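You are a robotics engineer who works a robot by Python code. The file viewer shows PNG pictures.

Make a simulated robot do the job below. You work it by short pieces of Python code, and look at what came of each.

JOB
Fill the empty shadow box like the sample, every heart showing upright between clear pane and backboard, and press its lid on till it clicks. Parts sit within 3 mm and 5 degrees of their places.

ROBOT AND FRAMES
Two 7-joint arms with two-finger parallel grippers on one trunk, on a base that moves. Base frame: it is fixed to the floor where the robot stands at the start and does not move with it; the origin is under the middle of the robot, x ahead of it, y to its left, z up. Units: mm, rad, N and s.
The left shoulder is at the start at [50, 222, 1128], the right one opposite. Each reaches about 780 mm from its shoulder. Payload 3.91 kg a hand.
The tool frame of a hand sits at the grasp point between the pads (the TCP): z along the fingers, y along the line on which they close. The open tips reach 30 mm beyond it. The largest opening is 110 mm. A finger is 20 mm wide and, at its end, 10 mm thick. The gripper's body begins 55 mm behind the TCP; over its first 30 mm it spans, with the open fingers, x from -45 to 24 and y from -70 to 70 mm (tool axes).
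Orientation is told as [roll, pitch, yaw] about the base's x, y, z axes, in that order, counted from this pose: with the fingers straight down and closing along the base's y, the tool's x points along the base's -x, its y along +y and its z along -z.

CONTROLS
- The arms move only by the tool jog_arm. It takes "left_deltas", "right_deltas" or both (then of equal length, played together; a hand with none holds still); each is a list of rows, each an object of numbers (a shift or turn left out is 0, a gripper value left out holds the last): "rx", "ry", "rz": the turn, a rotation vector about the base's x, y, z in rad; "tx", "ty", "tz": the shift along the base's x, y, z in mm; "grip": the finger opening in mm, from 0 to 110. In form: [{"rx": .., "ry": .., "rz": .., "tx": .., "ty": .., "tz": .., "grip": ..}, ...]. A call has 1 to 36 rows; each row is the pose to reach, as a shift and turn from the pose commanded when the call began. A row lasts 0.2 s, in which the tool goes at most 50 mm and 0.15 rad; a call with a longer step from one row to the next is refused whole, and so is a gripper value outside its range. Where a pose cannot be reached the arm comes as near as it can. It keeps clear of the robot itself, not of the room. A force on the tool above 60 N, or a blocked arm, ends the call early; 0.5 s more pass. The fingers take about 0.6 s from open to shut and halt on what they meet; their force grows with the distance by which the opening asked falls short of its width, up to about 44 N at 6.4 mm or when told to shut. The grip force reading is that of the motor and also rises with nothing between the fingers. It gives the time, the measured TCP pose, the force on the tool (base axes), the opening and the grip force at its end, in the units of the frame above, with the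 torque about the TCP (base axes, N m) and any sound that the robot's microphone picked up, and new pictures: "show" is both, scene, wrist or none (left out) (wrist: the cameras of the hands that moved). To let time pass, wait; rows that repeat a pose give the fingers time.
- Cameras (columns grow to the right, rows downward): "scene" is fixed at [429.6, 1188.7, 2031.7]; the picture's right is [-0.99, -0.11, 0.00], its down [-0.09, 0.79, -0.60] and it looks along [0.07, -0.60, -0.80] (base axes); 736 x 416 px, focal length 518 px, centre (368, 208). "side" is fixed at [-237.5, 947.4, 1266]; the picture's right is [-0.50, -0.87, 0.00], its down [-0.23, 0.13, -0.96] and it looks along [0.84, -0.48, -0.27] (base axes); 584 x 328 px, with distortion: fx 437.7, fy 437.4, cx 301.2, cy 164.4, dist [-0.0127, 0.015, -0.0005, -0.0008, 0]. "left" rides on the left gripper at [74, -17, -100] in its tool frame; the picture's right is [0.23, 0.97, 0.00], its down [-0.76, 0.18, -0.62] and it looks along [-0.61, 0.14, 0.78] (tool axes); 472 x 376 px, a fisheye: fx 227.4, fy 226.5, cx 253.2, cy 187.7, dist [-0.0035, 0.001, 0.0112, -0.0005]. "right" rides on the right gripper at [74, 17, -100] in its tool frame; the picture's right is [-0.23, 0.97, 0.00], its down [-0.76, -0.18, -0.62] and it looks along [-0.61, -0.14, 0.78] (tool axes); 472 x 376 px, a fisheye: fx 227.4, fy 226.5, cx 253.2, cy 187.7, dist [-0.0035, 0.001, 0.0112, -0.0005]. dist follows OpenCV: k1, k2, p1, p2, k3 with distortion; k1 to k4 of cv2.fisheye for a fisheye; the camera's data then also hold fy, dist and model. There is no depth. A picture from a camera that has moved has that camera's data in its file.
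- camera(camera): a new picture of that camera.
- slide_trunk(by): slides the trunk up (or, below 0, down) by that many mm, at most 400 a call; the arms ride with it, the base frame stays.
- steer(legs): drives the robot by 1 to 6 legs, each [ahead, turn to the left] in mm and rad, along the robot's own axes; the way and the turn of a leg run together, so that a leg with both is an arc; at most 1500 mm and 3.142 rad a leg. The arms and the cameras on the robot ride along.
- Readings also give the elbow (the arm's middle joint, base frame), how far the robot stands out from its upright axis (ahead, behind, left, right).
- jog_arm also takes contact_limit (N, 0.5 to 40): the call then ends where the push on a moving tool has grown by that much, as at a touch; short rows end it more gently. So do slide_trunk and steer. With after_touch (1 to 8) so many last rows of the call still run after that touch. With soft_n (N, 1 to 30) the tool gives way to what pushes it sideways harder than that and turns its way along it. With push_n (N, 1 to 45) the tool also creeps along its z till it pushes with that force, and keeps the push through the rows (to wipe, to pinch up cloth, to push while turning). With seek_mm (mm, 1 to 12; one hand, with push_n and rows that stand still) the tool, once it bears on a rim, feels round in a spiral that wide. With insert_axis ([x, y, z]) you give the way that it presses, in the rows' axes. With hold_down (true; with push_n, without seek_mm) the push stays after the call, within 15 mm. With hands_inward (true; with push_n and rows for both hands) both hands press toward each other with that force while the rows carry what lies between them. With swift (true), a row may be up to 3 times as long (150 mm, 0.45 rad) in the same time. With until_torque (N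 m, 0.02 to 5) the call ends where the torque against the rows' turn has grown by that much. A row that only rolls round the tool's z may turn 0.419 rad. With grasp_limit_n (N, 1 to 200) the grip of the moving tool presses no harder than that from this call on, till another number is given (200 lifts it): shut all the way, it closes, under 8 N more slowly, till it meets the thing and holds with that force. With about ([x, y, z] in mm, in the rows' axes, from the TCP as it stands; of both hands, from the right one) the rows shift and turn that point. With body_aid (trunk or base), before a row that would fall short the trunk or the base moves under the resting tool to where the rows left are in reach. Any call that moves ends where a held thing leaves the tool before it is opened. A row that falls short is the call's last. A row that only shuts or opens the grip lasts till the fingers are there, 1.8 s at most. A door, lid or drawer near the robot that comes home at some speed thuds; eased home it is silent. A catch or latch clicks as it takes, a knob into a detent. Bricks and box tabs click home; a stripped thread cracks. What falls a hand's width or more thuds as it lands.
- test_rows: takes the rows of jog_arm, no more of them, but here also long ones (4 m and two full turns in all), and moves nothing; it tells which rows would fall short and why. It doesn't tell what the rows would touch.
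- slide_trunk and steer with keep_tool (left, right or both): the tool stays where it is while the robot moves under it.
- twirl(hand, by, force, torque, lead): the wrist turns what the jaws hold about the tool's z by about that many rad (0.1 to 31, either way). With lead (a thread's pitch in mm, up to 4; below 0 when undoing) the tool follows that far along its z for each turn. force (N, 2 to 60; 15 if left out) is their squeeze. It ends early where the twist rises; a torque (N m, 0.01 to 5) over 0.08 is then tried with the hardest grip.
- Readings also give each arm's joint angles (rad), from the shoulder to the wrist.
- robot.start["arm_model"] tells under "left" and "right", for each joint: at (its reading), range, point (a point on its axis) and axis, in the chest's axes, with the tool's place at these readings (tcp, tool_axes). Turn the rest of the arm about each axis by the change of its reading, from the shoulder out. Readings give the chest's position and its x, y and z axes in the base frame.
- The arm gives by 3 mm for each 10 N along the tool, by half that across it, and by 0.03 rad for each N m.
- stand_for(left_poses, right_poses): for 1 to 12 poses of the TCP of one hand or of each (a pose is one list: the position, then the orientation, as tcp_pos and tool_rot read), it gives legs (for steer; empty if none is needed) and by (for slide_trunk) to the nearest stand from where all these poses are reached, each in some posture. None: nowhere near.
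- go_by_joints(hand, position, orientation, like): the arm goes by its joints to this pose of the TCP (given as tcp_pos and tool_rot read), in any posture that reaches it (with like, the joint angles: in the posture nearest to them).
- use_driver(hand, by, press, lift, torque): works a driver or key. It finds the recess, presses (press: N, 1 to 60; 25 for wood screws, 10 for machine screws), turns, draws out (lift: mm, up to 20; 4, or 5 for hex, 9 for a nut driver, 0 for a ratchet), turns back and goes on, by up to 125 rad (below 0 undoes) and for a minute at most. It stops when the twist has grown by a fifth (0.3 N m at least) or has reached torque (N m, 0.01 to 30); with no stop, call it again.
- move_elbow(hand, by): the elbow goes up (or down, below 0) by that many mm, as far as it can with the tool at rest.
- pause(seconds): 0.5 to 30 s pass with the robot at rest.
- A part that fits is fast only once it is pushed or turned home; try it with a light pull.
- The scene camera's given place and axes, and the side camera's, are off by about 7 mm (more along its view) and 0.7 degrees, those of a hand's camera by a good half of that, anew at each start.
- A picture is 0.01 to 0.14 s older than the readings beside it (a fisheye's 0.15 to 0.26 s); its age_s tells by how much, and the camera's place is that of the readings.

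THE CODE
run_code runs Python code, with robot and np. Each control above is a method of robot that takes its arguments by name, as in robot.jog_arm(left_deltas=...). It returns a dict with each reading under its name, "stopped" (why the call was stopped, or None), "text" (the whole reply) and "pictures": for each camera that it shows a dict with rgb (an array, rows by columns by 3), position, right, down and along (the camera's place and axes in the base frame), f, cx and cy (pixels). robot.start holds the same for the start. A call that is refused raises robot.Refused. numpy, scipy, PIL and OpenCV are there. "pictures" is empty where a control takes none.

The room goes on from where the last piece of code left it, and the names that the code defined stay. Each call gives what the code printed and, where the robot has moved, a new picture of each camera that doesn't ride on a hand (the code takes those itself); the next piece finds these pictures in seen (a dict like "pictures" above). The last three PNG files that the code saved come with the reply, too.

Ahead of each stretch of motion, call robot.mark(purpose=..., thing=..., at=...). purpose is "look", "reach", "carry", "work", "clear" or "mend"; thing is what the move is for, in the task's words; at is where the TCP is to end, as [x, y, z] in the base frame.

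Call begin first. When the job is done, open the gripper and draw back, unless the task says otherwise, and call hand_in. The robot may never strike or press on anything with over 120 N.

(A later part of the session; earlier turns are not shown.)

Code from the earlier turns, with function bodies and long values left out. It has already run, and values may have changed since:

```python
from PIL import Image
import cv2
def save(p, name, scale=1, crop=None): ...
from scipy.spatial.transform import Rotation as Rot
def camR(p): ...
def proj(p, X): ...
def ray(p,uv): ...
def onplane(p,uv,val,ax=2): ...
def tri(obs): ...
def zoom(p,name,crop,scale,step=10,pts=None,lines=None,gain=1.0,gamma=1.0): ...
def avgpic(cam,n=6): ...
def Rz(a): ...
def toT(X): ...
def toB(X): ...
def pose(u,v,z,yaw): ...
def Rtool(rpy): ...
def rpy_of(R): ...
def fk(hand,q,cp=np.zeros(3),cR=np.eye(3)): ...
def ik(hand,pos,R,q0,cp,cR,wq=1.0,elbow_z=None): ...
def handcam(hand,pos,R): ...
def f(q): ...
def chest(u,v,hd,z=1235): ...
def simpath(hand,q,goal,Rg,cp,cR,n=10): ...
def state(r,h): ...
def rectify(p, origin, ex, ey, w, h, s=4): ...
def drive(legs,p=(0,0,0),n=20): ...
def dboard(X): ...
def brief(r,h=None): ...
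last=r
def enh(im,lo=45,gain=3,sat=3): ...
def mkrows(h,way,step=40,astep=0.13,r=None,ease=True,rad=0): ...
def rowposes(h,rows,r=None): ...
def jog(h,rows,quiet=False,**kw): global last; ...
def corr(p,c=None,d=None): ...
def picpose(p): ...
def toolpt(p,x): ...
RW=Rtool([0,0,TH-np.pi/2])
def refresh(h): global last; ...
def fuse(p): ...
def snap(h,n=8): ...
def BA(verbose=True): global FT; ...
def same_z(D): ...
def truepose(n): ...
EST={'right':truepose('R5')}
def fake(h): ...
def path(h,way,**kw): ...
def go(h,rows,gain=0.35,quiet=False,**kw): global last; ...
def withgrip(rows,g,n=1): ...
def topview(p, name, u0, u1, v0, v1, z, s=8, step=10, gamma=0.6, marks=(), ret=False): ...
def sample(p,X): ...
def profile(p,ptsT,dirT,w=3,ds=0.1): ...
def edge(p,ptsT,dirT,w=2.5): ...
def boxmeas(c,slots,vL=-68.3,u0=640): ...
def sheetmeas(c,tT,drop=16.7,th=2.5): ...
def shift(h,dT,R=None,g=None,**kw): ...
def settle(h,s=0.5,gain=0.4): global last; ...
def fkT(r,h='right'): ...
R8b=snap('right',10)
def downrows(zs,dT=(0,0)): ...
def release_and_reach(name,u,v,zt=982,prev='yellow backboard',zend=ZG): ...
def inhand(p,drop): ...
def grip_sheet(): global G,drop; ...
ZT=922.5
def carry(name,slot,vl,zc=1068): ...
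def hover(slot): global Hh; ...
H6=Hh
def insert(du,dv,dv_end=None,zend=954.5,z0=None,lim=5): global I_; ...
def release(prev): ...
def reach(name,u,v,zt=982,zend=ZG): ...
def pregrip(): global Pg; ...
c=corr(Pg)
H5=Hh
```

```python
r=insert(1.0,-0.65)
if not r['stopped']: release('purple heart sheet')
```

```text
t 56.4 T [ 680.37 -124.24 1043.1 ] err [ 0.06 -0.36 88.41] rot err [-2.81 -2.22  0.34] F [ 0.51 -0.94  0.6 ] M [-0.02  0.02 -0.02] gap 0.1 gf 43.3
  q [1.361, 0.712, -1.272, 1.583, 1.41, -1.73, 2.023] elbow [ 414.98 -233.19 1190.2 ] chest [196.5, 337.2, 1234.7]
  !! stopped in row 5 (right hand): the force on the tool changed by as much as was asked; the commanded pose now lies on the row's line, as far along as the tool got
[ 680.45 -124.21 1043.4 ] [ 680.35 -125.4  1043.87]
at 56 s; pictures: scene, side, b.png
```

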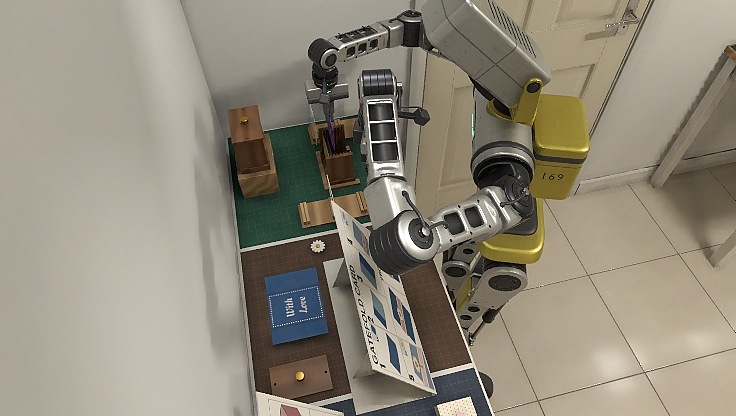

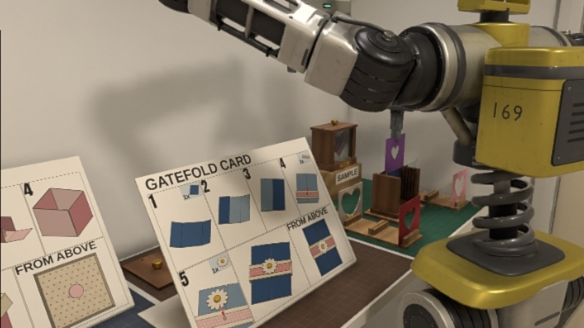

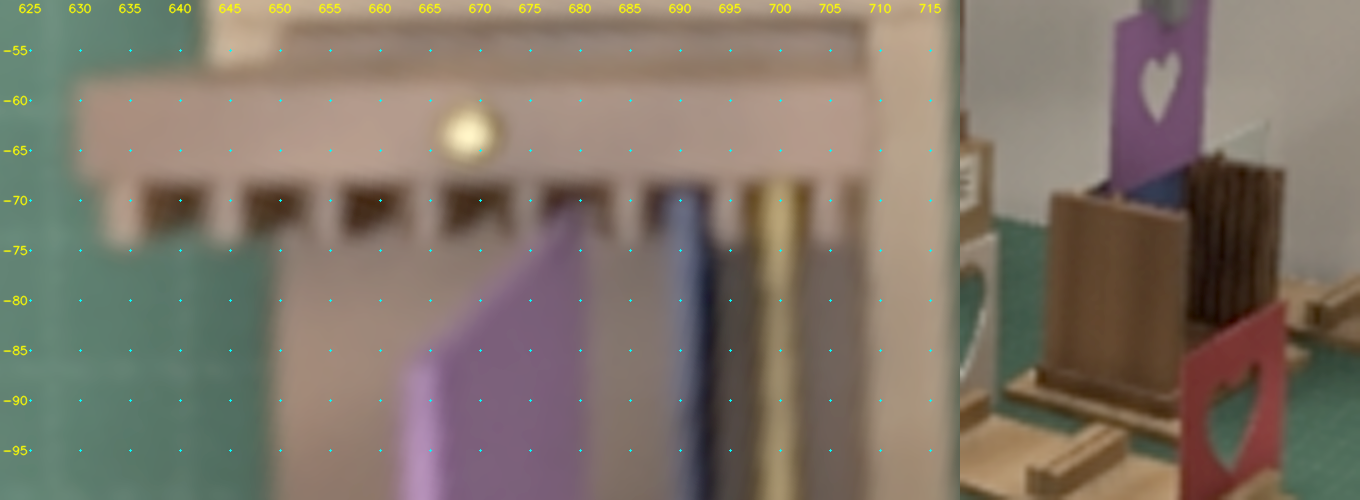

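```python
hover(5); H5b=Hh
def toolview(p,z,x0=44,x1=64,y0=-10,y1=12,s=22):
    c=corr(p); t,R=picpose(p)
    im=rectify(c,toolpt(p,[x1,y0,z]),R[:,1],-R[:,0],y1-y0,x1-x0,s); im=((im/255.)**0.6*255).astype(np.uint8).copy()
    for x in range(x0,x1,2):
        cv2.putText(im,str(x),(2,int((x1-x)*s)+4),0,0.38,(255,255,0),1,cv2.LINE_AA)
        for y in range(y0,y1,2): cv2.circle(im,(int((y-y0)*s),int((x1-x)*s)),1+(y==0),(0,255,255),-1)
    return im
rowsim=[]
for z in (0,99.5):
    rowsim.append(np.hstack([toolview(p,d+z,s=17) for p,d in ((R8b,16.2),(H6,19.8),(H5,drop),(H5b,drop))]))
Image.fromarray(np.vstack(rowsim)).save('b.png')
```

```text
tcp [ 680.45 -124.21 1043.4 ] [ 680.35 -125.4  1043.87]
{'in': array([-68.23, -68.22, -68.21]), 'out': np.float64(-57.9), 'front': np.float64(629.72), 'back': np.float64(710.28), 'ribs': array([644.53, 654.51, 664.47])}
right in [-177.68141993363076, -179.49943501242996]
{'utop': np.float64(680.59), 'utop2': np.float64(680.47), 'ubot': np.float64(679.75), 'ubot2': np.float64(680.17), 'vl': array([-69.97, -67.9 ])}
at 56 s; pictures: a.png, b.png
```

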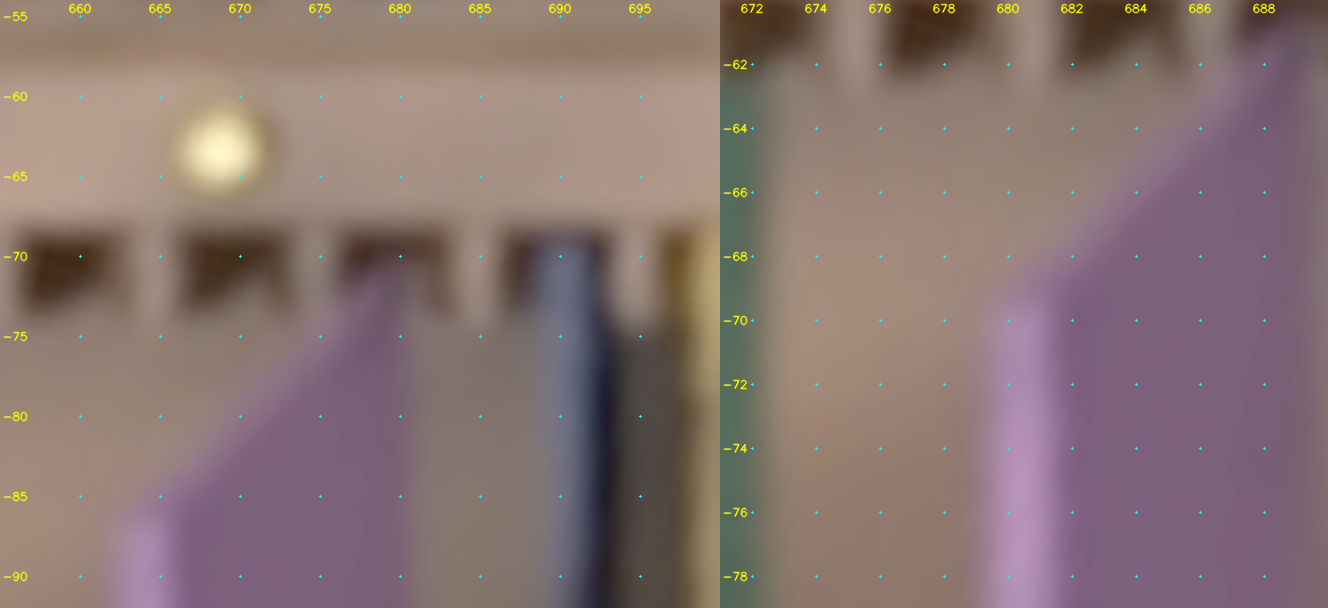

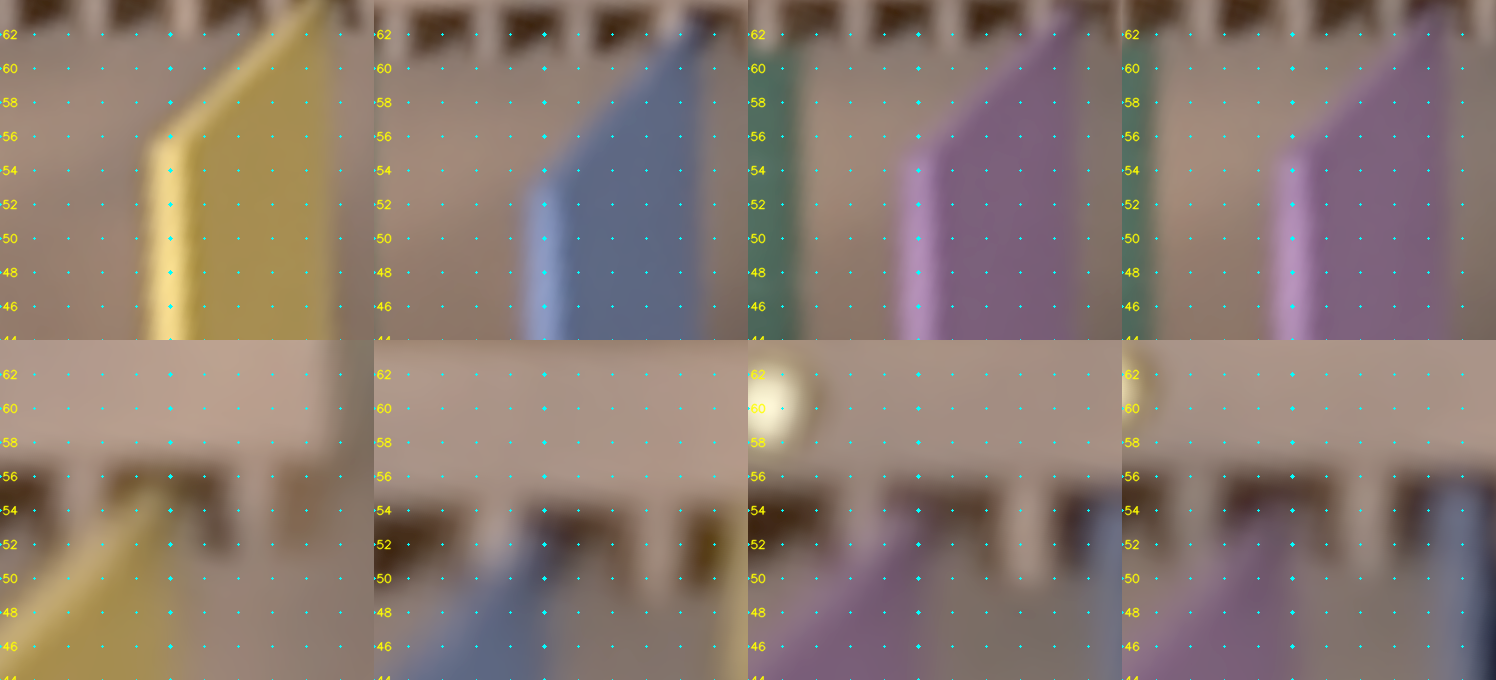

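```python
def look_inserted():
    global I_
    I_=snap('right',8); c=corr(I_); t=toT(picpose(I_)[0]); print(t,fkT(last))
    a=topview(c,'',622,718,-100,-50,ZT,10,5,ret=True)
    d=avgpic('side',4)['rgb'][135:235,355:435]; d=cv2.resize(d,None,fx=5,fy=5,interpolation=cv2.INTER_CUBIC)
    Image.fromarray(np.hstack([a,((d/255.)**0.7*255).astype(np.uint8)])).save('b.png')
D=1043.4-954.5
r=go('right',downrows([-0.3,0.5,2,4,7,12,35,55,75,D-5,D-2,D],(-0.3,1.1)),contact_limit=5)
look_inserted()
if not r['stopped']: release('purple heart sheet')
```

```text
t 57.9 T [ 680.01 -123.79 1042.9 ] err [-0.06 -0.64 88.7 ] rot err [-2. -0.  0.] F [0.51 0.24 0.4 ] M [-0.06 -0.01  0.  ] gap 0.1 gf 42.7
  q [1.36, 0.71, -1.272, 1.587, 1.408, -1.731, 2.025] elbow [ 416.43 -231.59 1189.7 ] chest [196.4, 337.2, 1234.7]
  !! stopped in row 5 (right hand): the force on the tool changed by as much as was asked; the commanded pose now lies on the row's line, as far along as the tool got
[ 680.14 -123.76 1043.27] [ 680.12 -123.84 1043.68]
at 58 s; pictures: scene, side, b.png
```

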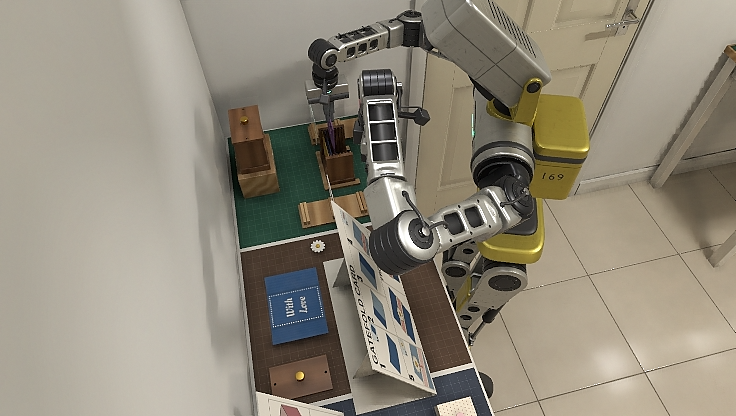

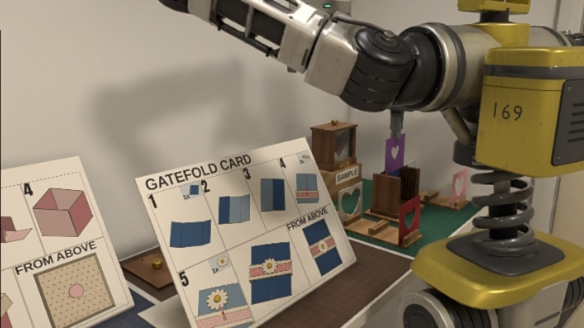

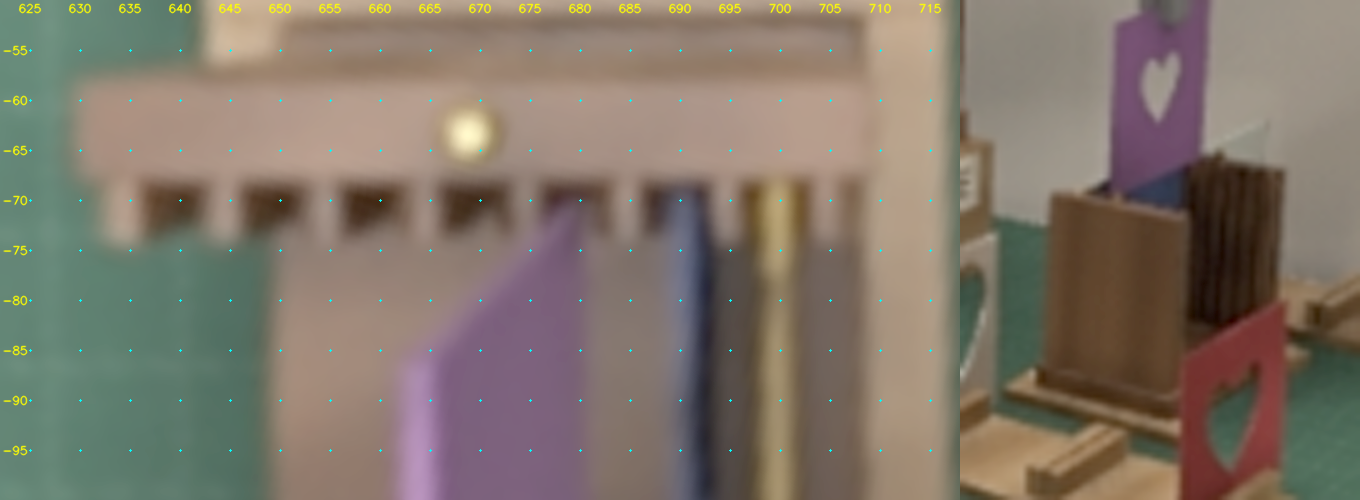

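```python
H5c=snap('right',20)
rowsim=[]
for z in (0,99.5):
    rowsim.append(np.hstack([toolview(p,d+z,s=17) for p,d in ((G,drop),(H5,drop),(H5b,drop),(H5c,drop))]))
Image.fromarray(np.vstack(rowsim)).save('b.png')
def tprof(p,pts,d,w=3,ds=0.1):
    s=np.arange(-w,w+ds/2,ds); X=np.array(pts,float)[:,None]+s[None,:,None]*np.array(d,float)
    return s,sample(corr(p),toolpt(p,X.reshape(-1,3)).reshape(X.shape)).mean(0)
def tedge(p,pts,d,w=3,chroma=False):
    # half-way crossing between the two ends of the profile
    s,pr=tprof(p,pts,d,w)
    if chroma: pr=pr-pr.mean(1,keepdims=True)
    a=pr[:5].mean(0); b=pr[-5:].mean(0); f=(pr-b)@(a-b)/((a-b)@(a-b))
    i=np.where(f>0.5)[0][-1]; i=min(i,len(s)-2)
    return s[i]+0.1*(f[i]-0.5)/(f[i]-f[i+1]+1e-9)
def gapmeas(p,d,x0=55):
    yt=-1.1-tedge(p,[(x,-1.1,d) for x in np.arange(40,50)],(0,-1,0),1.5)
    yb=1.1+tedge(p,[(x,1.1,d+99.5) for x in np.arange(20,44,2)],(0,1,0),3)
    xs=[x0+tedge(p,[(x0,-1.1,d+z) for z in np.linspace(a,b,8)],(1,0,0),2.6) for a,b in((3,15),(15,30),(30,45),(45,60))]
    xc=x0+tedge(p,[(x0,y,d+99.5) for y in (-0.6,0,0.6)],(1,0,0),2.6,True)
    zt=picpose(p)[0][2]-923.5
    xw=[x0+1+tedge(p,[(x0+1,y+k,zt) for y in (-1,0,1)],(1,0,0),2.6) for k in (-20,-10,0)]
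    print('yt %.2f yb %.2f'%(yt,yb),'side',np.round(xs,2),'corner %.2f'%xc,'wall',np.round(xw,2))
for p,d,x0 in ((R8b,16.2,55.5),(H6,19.8,53),(H5,drop,54.5),(H5b,drop,54.5),(H5c,drop,54.5)): gapmeas(p,d,x0)
c=corr(H5c); topview(c,'a.png',622,718,-195,-160,923.5,12,5)
zoom(avgpic('scene',10),'c.png',(305,90,365,170),12,gamma=0.6)
```

```text
yt -1.09 yb 0.56 side [55.32 55.79 56.05 56.24] corner 55.84 wall [56.63 56.6  57.12]
yt -1.10 yb 0.42 side [52.66 52.61 52.68 53.68] corner 53.35 wall [54.15 53.68 53.9 ]
yt -1.03 yb 0.54 side [54.35 53.6  54.9  56.12] corner 54.61 wall [54.95 55.93 55.46]
yt -1.03 yb 0.33 side [54.2  53.67 54.41 55.43] corner 55.12 wall [56.37 56.49 56.76]
yt -1.04 yb 0.52 side [54.32 53.62 54.09 55.53] corner 55.06 wall [56.23 56.34 56.66]
at 58 s; pictures: b.png, a.png, c.png
```

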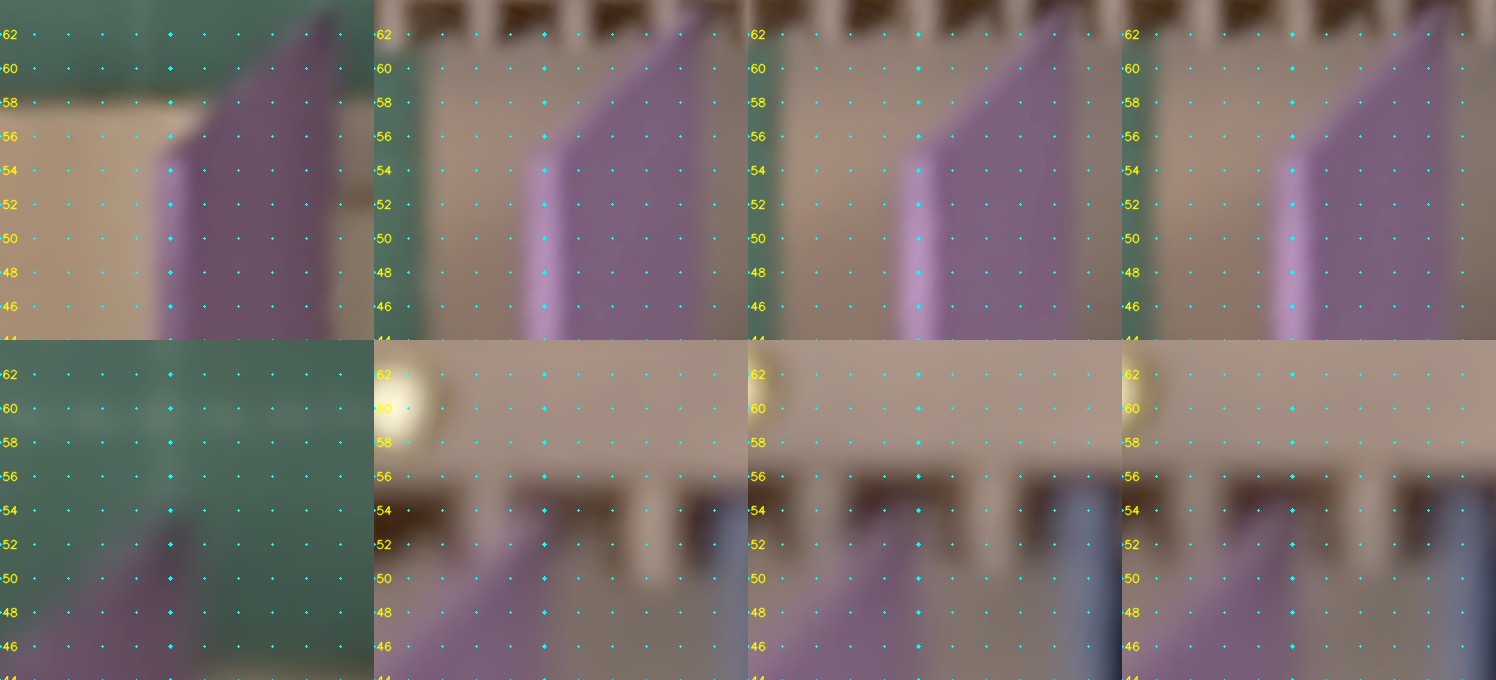

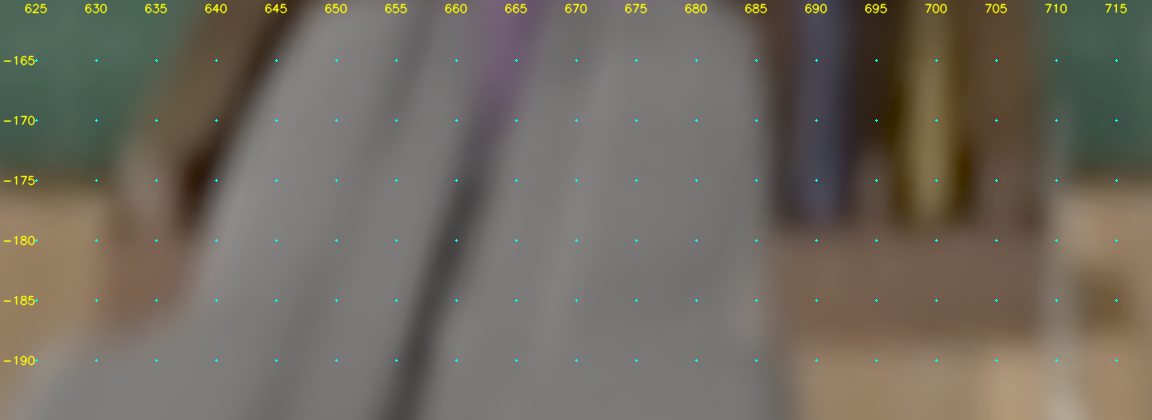

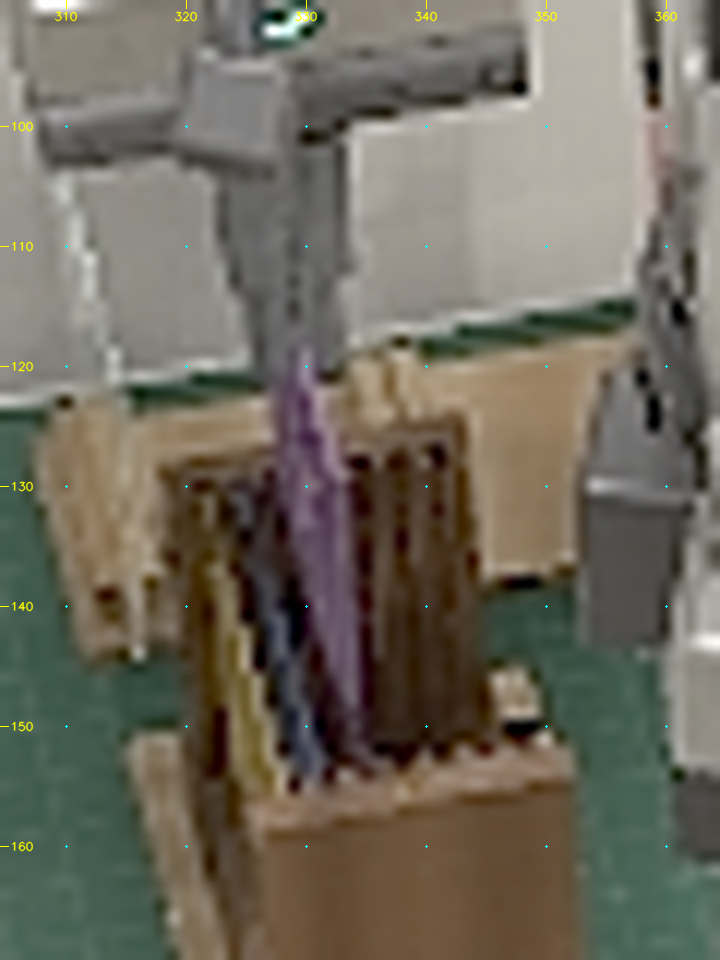

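```python
robot.mark(purpose='mend',thing='purple heart sheet',at=[float(x) for x in EST['right'][0]+toB([0,0.6,2.5])])
r=go('right',downrows([-2.5],(0,0.6))); settle('right')
Hh=snap('right',16); gapmeas(Hh,drop,54.5); print(toT(picpose(Hh)[0]),fkT(last))
Image.fromarray(np.hstack([toolview(p,d+99.5,s=20) for p,d in ((R8b,16.2),(H5c,drop),(Hh,drop))])).save('b.png')
```

```text
t 58.4 T [ 679.02 -122.14 1045.1 ] err [-0.99  1.05 -0.3 ] rot err [ 3.  0. -0.] F [ 0.41 -0.9   0.2 ] M [-0.   -0.03 -0.02] gap 0.1 gf 42.9
  q [1.363, 0.712, -1.267, 1.592, 1.414, -1.737, 2.03] elbow [ 412.43 -233.73 1191.8 ] chest [196.5, 337.2, 1234.8]
settled [ 679.04 -122.36 1045.1 ] F [-1.13  1.27 -1.2 ] q [1.363, 0.712, -1.267, 1.59, 1.414, -1.737, 2.03] [196.5, 337.2, 1234.8]
yt -1.03 yb 0.55 side [54.4  53.97 56.04 55.58] corner 54.40 wall [54.43 56.12 54.79]
[ 678.97 -123.03 1046.11] [ 679.37 -123.62 1046.64]
at 59 s; pictures: scene, side, b.png
```

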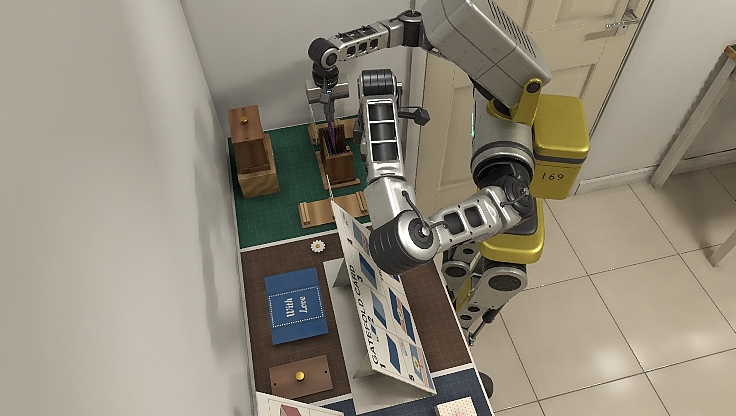

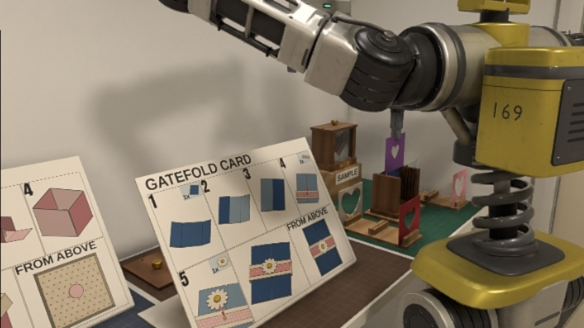

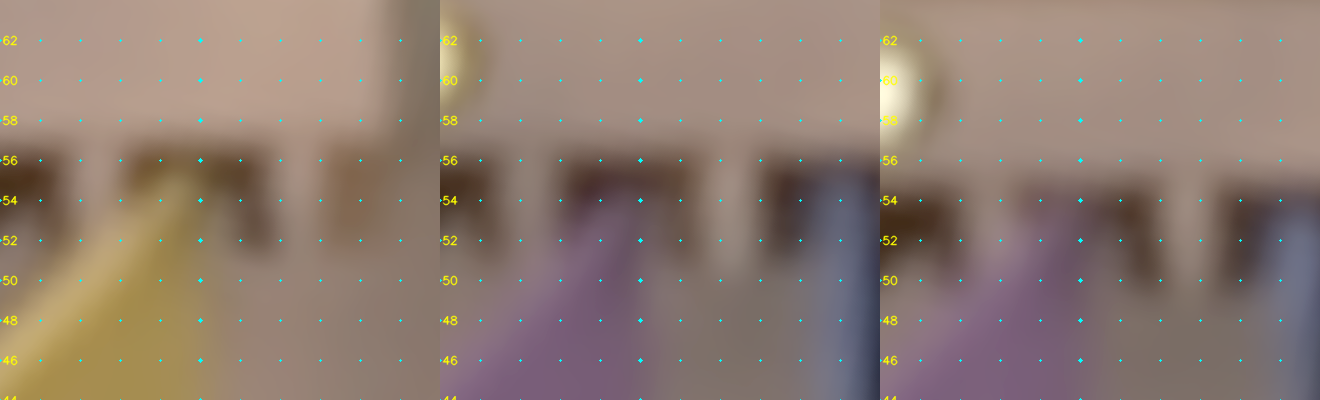

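```python
robot.mark(purpose='carry',thing='purple heart sheet',at=[float(x) for x in toB([680,-123.5,954])])
ZT=923.3
D=1045.8-954.5
r=go('right',downrows([1.2,2.4,3.6,5,7,12,35,55,75,D-5,D-2,D],(0.3,-0.05)),contact_limit=5)
look_inserted()
if not r['stopped']: release('purple heart sheet')
else: gapmeas(I_,drop,54.5); Image.fromarray(toolview(I_,drop+99.5,s=20)).save('a.png')
```

```text
t 63.8 T [ 681.73 -123.47  953.2 ] err [ 2.01 -0.78 -0.72] rot err [ 1.17  0.   -0.  ] F [0.69 0.7  0.4 ] M [-0.02 -0.    0.03] gap 0.1 gf 42.5
  q [1.197, 0.695, -1.321, 1.538, 1.286, -1.564, 1.995] elbow [ 411.02 -223.49 1152.3 ] chest [196.6, 337.1, 1234.8]
[ 681.05 -123.11  953.62] [ 680.12 -123.69  954.18]
t 64.3 T [ 681.73 -123.47  953.1 ] err [ 1.31 -0.51 -0.57] rot err [0.76 0.   0.  ] F [ 0.8   0.13 -0.2 ] M [-0.    0.02  0.  ] gap 14.2 gf 0.0
  q [1.197, 0.695, -1.321, 1.536, 1.285, -1.564, 1.995] elbow [ 411.02 -223.49 1152.3 ] chest [196.5, 337.1, 1234.8]
at 64 s; pictures: scene, side, b.png, c.png
```

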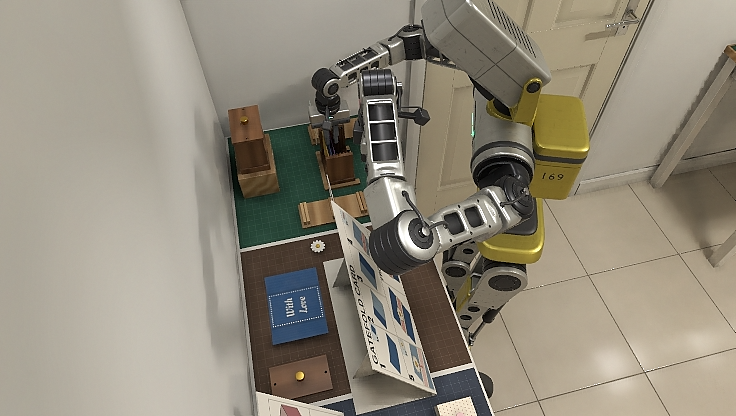

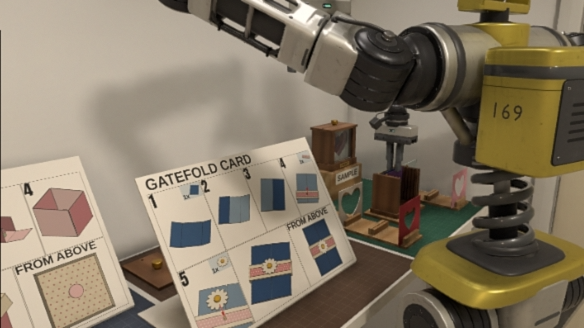

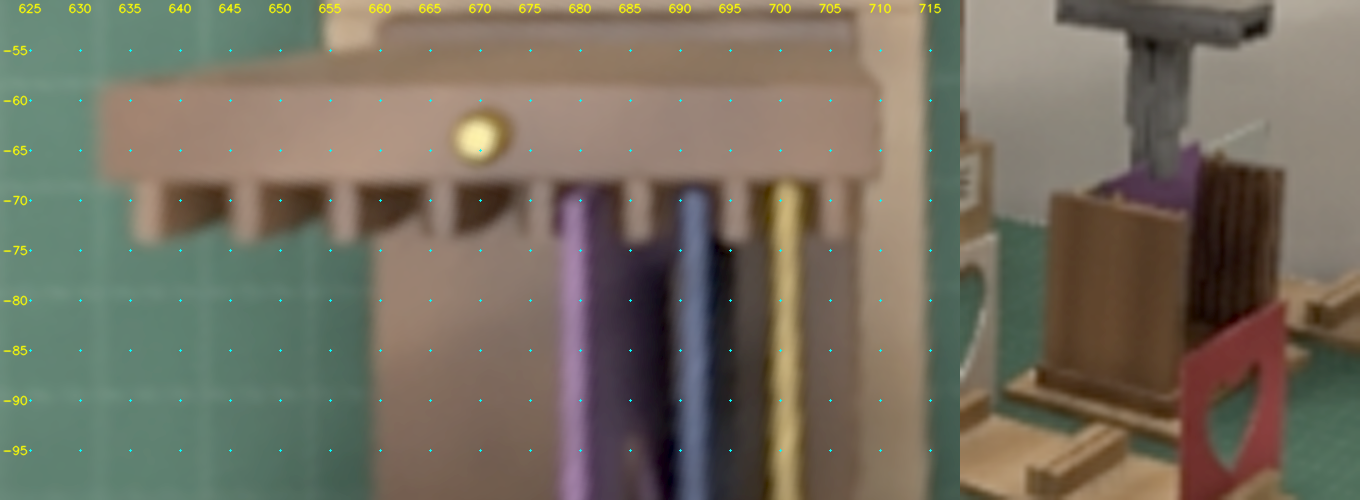

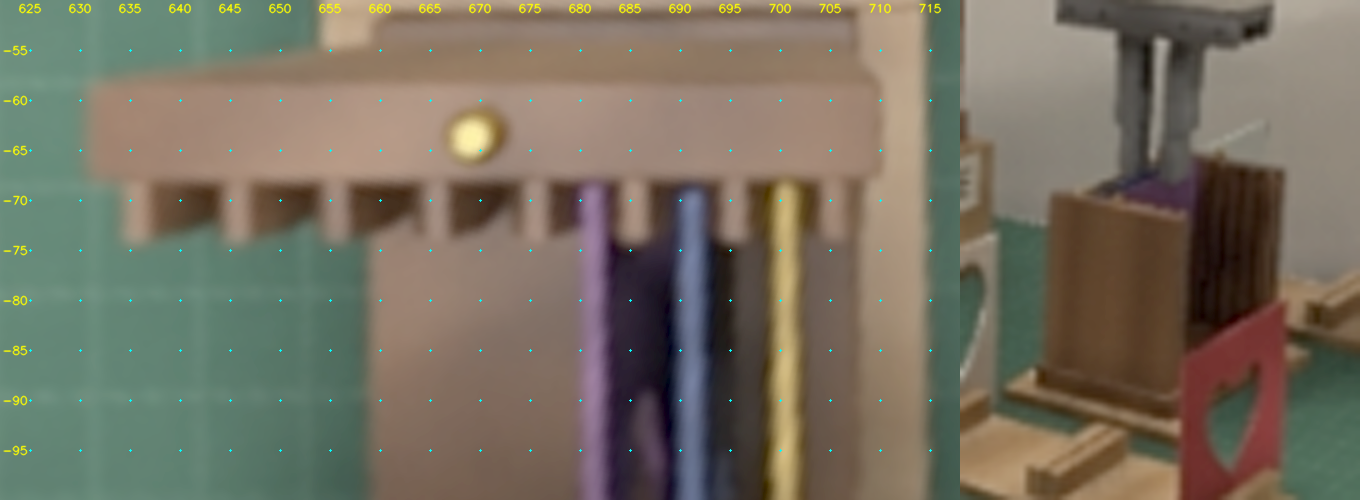

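```python
r=reach('red heart sheet',544.5,39.0); pregrip()
```

```text
[[681.0, -123.0, 968.0], [670.0, -110.0, 981.0], [651.0, -87.0, 982.0], [632.0, -65.0, 982.0], [612.0, -42.0, 982.0], [593.0, -19.0, 982.0], [574.0, 4.0, 982.0], [555.0, 27.0, 981.0], [545.0, 38.0, 966.0], [544.0, 39.0, 937.0], [544.0, 39.0, 928.0]]
t 66.9 T [544.49  39.13 928.  ] err [-0.01  0.13 -0.  ] rot err [ 6.   -0.01 -2.1 ] F [ 0.08  0.5  -0.5 ] M [0.01 0.01 0.01] gap 25.8 gf 0.1
  q [1.04, 0.661, -1.466, 2.192, 1.105, -1.623, 2.684] elbow [ 402.52 -212.21 1113.  ] chest [196.1, 337.0, 1235.0]
[544.76  38.46 928.1 ] [544.04  38.9  928.38]
at 67 s; pictures: scene, side, a.png
```

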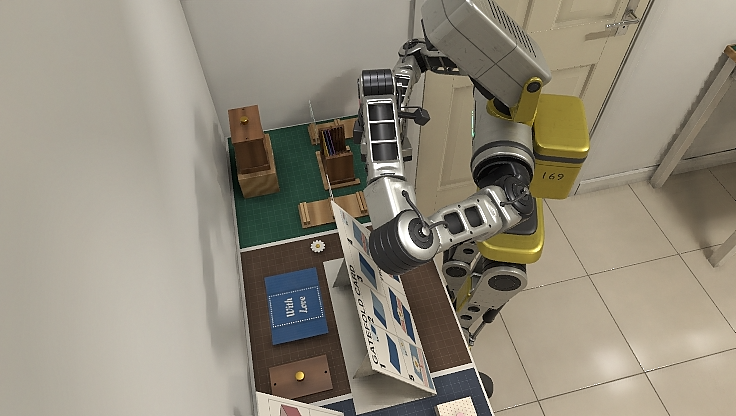

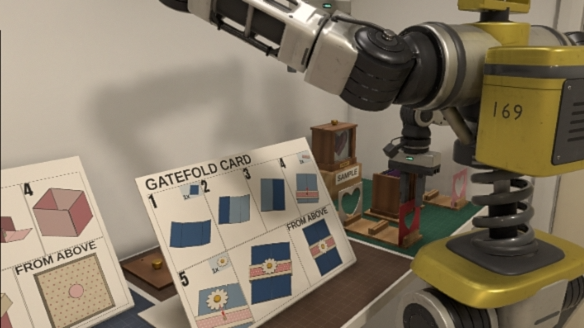

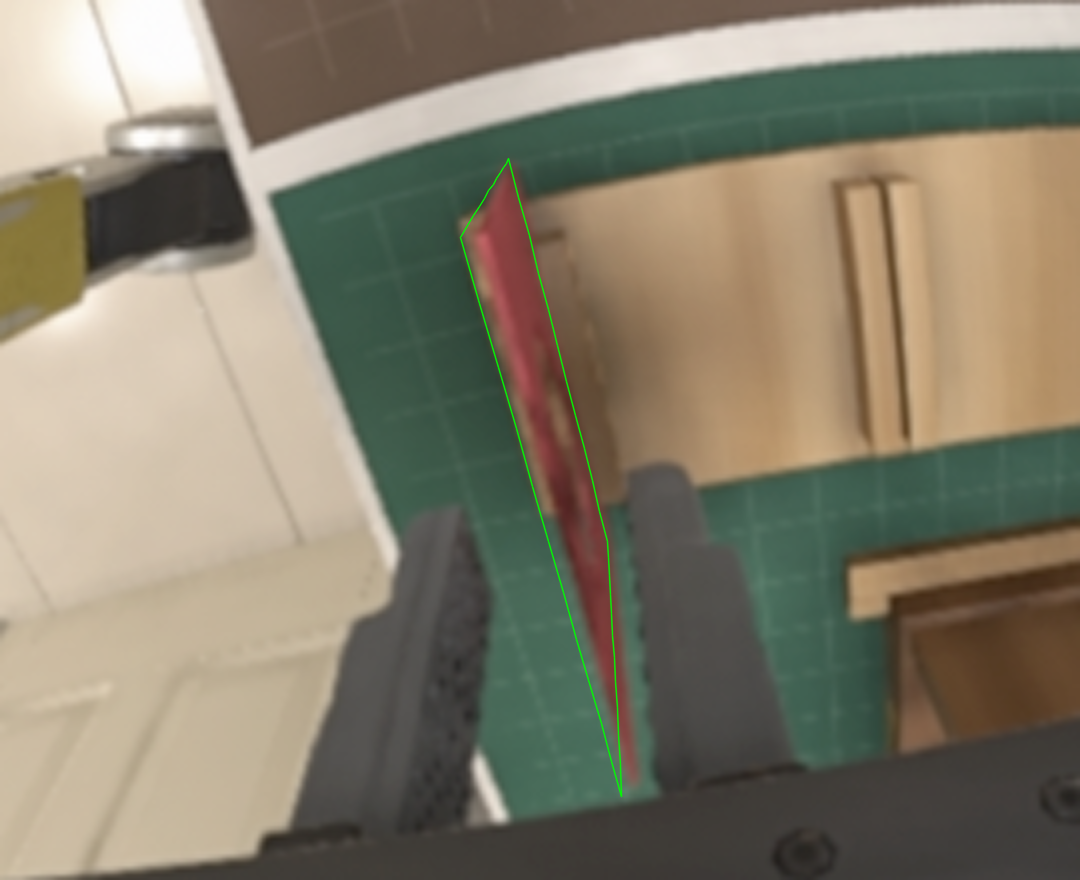

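```python
def grip_sheet():
    global G,drop
    go('right',[dict(grip=0)])
    G=snap('right',10); t=toT(picpose(G)[0]); drop=(2*t[2]+fkT(last)[2])/3-908.9
    print(t,'drop',drop)
    Image.fromarray(np.hstack([toolview(G,drop+z,s=22) for z in (0,99.5)])).save('a.png')
grip_sheet()
```

```text
t 67.5 T [544.58  39.09 928.1 ] err [0.08 0.05 0.1 ] rot err [ 1.9  -0.   -1.37] F [ 0.19 -0.07  0.  ] M [ 0.02 -0.01 -0.01] gap 0.1 gf 43.7
  q [1.04, 0.661, -1.466, 2.192, 1.105, -1.623, 2.684] elbow [ 402.52 -212.21 1113.  ] chest [196.1, 337.1, 1234.9]
[544.81  38.44 928.15] drop 19.29789329370692
at 68 s; pictures: scene, side, a.png
```

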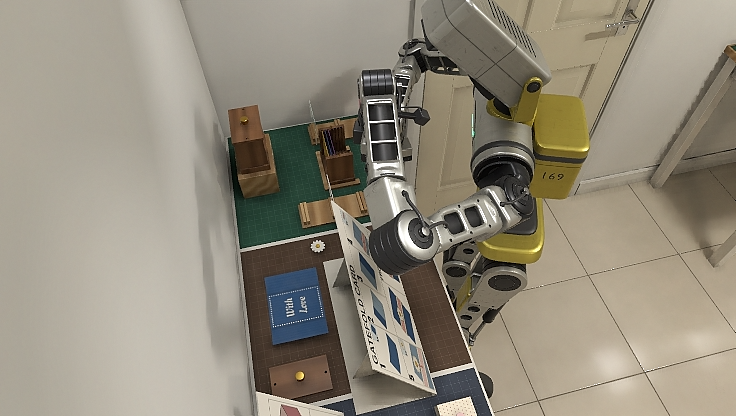

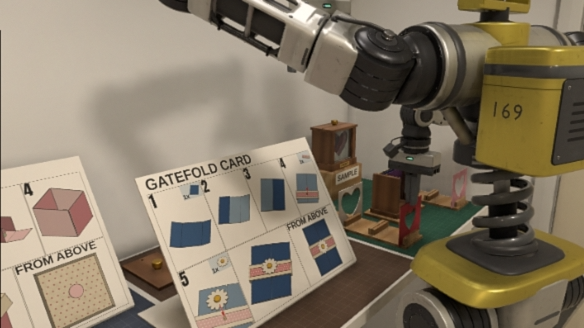

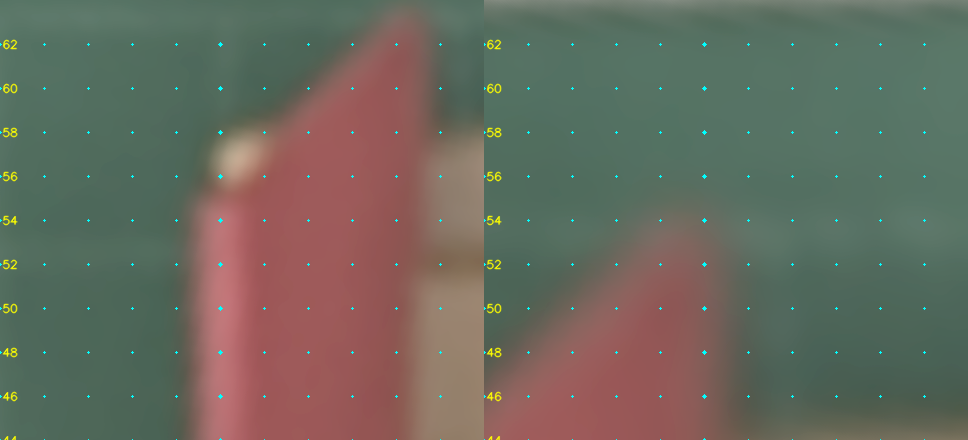

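```python
def carry(name,slot,xb,zc=1070):
    u=639.8+10*(slot-1); v=-68.9-xb; z=ZT+4.5+99.5+drop
    robot.mark(purpose='carry',thing=name,at=[float(x) for x in toB([u,v,954])])
    t=toT(EST['right'][0])
    e=np.array([u-t[0],v-t[1]]); e/=np.linalg.norm(e)
    rows=path('right',[(toB([t[0],t[1],zc]),RW,None),(toB([u-10*e[0],v-10*e[1],zc]),None,None),(toB([u,v,z+12]),None,None)],step=38,rad=30)
    b=rows[-1]; rows+=[dict(b,tz=b['tz']-k) for k in (4.5,8,10.5,12)]
    tr=robot.test_rows(right_deltas=rows)['text']
    if tr!='every row is in reach': print(tr); return
    r=go('right',rows)
    if not r['stopped']: settle('right')
def wallx(p,x0=55.5):
    zt=picpose(p)[0][2]-ZT
    s,pr=tprof(p,[(x0,y,zt) for y in np.arange(-35,-5,0.5)],(1,0,0),3); a=pr[:5].mean(0); b=pr[-5:].mean(0); f=(pr-b)@(a-b)/((a-b)@(a-b))
    return x0+s[np.where(f>0.5)[0][-1]]
def hover():
    global Hh
    Hh=snap('right',16); t=toT(picpose(Hh)[0]); print(t,fkT(last),'wall',wallx(Hh))
    Image.fromarray(np.hstack([toolview(Hh,z,s=22) for z in (drop,drop+99.5,t[2]-ZT)])).save('a.png')
H5d=Hh
print([wallx(p) for p in (R8b,H6,H5,H5b,H5c,H5d)])
carry('red heart sheet',4,54.4); hover(); H4=Hh
```

```text
[np.float64(56.800000000000004), np.float64(54.1), np.float64(55.2), np.float64(56.5), np.float64(56.400000000000006), np.float64(54.7)]
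t 70.8 T [ 668.96 -123.08 1047.1 ] err [-0.84  0.22  0.5 ] rot err [-1.98 -0.97 -1.09] F [-0.48 -0.14 -0.8 ] M [ 0.05  0.01 -0.01] gap 0.1 gf 43.7
  q [1.415, 0.752, -1.347, 1.637, 1.464, -1.696, 2.056] elbow [ 406.18 -239.62 1204.5 ] chest [196.2, 337.1, 1234.7]
settled [ 668.9  -122.95 1047.2 ] F [-0.44 -0.05 -0.2 ] q [1.415, 0.752, -1.347, 1.639, 1.464, -1.696, 2.056] [196.1, 337.0, 1234.7]
[ 669.28 -122.07 1047.51] [ 668.5  -122.65 1046.69] wall 54.1
at 71 s; pictures: scene, side, a.png
```

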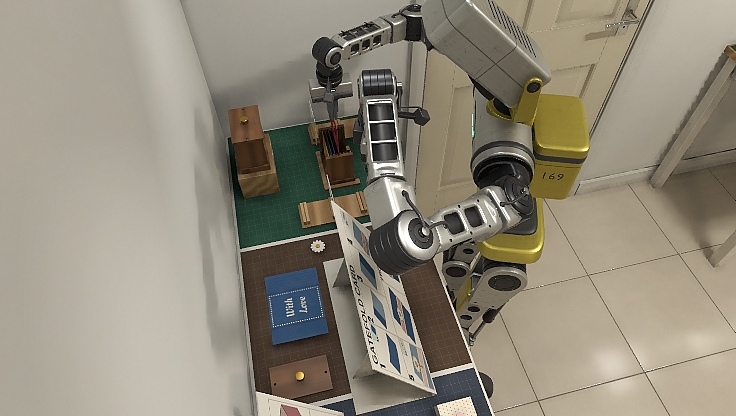

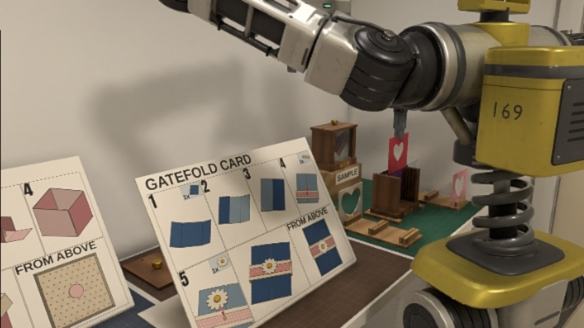

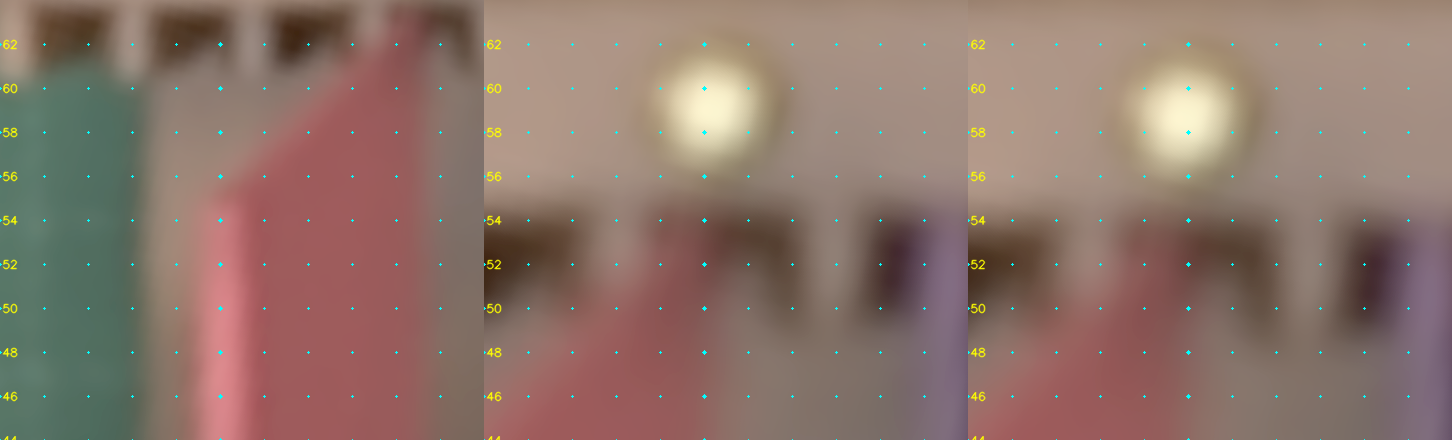

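```python
def insert(name,du,dv,zend=955.0,lim=5):
    z0=(2*picpose(Hh)[0][2]+fkT(last)[2])/3; D=z0-zend; gap=z0-drop-99.5-ZT
    zs=[gap*0.25,gap*0.55,gap*0.85,gap+0.8,gap+2.8,gap+6,gap+11,38,58,78,D-5,D-2,D]
    r=go('right',downrows(zs,(du,dv)),contact_limit=lim)
    if not r['stopped']: release(name)
    else:
        look_inserted(); print('wall',wallx(I_)); Image.fromarray(toolview(I_,drop+99.5,s=20)).save('a.png')
    return r
r=insert('red heart sheet',0.4,-1.0)
```

```text
t 73.1 T [ 669.6 -124.5 1043.5] err [-0.06 -0.38 88.8 ] rot err [-2.77  1.62 -0.43] F [-0.33 -0.3   0.7 ] M [-0.07  0.02 -0.01] gap 0.1 gf 42.9
  q [1.408, 0.75, -1.349, 1.63, 1.456, -1.691, 2.049] elbow [ 408.39 -237.13 1202.7 ] chest [196.0, 337.1, 1234.6]
  !! stopped in row 6 (right hand): the force on the tool changed by as much as was asked; the commanded pose now lies on the row's line, as far along as the tool got
[ 669.96 -124.33 1043.36] [ 669.59 -124.42 1042.8 ]
wall 56.1
at 73 s; pictures: scene, side, b.png, a.png
```

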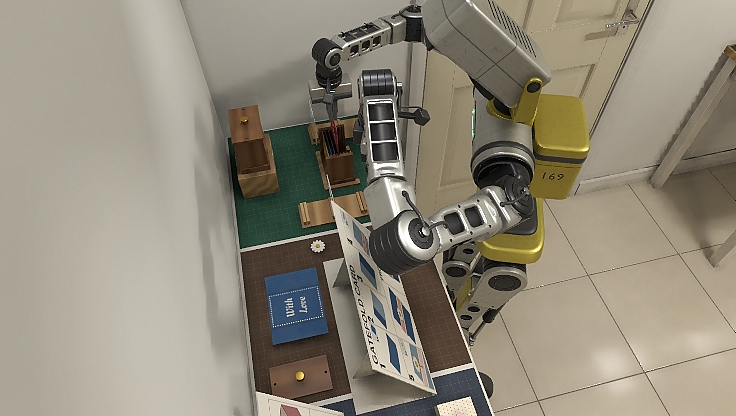

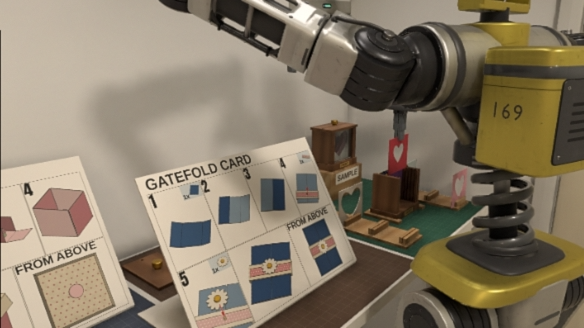

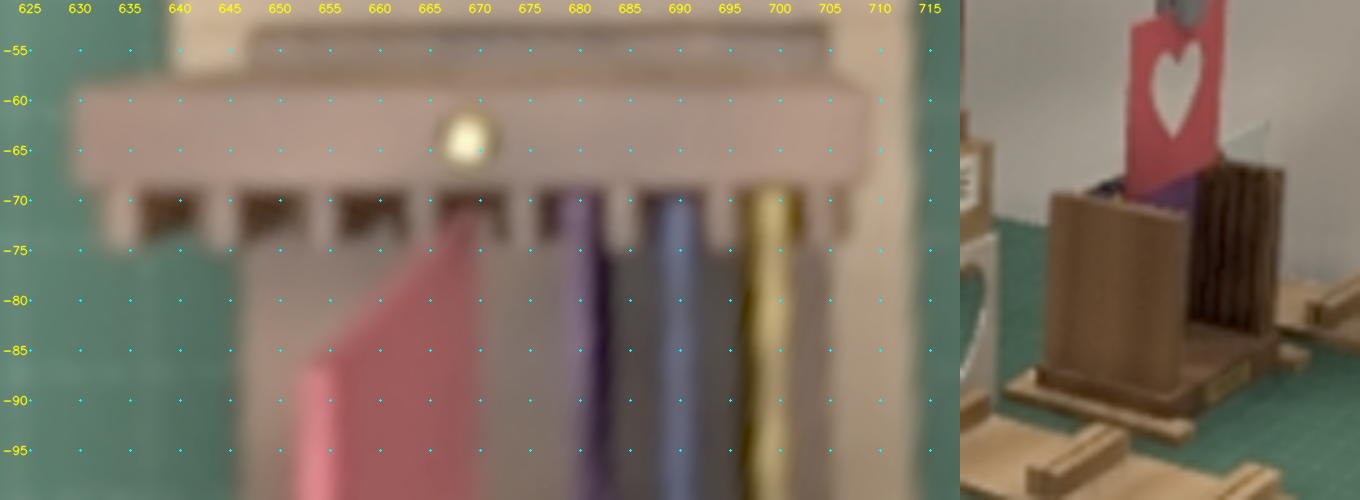

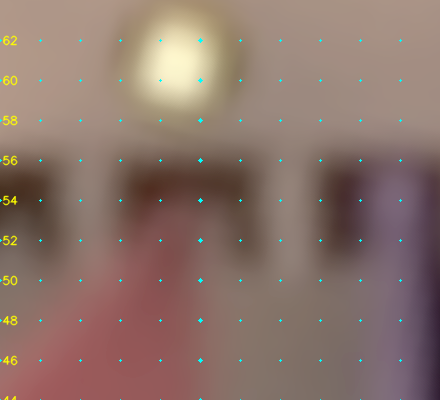

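```python
def corner_rows(seq,xb,du=0):
    # seq: (dz of the lower left corner, dv of it, tilt about u); rows for the TCP
    c0=np.array([0,xb,-(drop+99.5)]); rows=[]
    for dz,dv,th in seq:
        Rr=Rot.from_rotvec([th,0,0]); d=toB(np.array([du,dv,dz])+c0-Rr.apply(c0)); rv=toB([th,0,0])
        rows.append({k:round(float(x),4) for k,x in zip(('tx','ty','tz','rx','ry','rz'),[*d,*rv])})
    return rows
D=1043.3-955
seq=[(1.0,-0.7,-0.015),(0,-0.8,-0.032),(-1.6,-0.7,-0.042),(-2.6,0.9,-0.042),(-3.2,2.1,-0.04),(-3.8,2.2,-0.032),(-4.5,2.1,-0.02),(-6,1.7,-0.008),(-9,1.1,0),(-14,0.8,0),(-36,0.8,0),(-58,0.8,0),(5-D,0.8,0),(2-D,0.8,0),(-D,0.8,0)]
robot.mark(purpose='mend',thing='red heart sheet',at=[float(x) for x in toB([670,-123.5,954])])
r=go('right',corner_rows(seq,54.4),contact_limit=6)
if not r['stopped']: release('red heart sheet')
else:
    look_inserted(); print('wall',wallx(I_)); Image.fromarray(toolview(I_,drop+99.5,s=20)).save('a.png')
```

```text
t 78.5 T [ 669.75 -124.66  953.5 ] err [ 0.15 -0.96 -1.7 ] rot err [ 4. -0.  2.] F [0.69 0.7  0.6 ] M [0.04 0.02 0.02] gap 0.1 gf 43.1
  q [1.243, 0.737, -1.398, 1.585, 1.328, -1.525, 2.021] elbow [ 401.66 -230.57 1162.8 ] chest [196.1, 337.0, 1234.7]
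t 78.8 T [ 669.75 -124.66  953.4 ] err [ 0.1  -0.63 -1.21] rot err [ 2.6 -0.   1.3] F [ 0.23  0.34 -0.3 ] M [ 0.02  0.02 -0.01] gap 14.2 gf 0.0
  q [1.243, 0.737, -1.398, 1.585, 1.328, -1.525, 2.021] elbow [ 401.66 -230.57 1162.8 ] chest [196.1, 337.0, 1234.7]
at 79 s; pictures: scene, side, c.png
```

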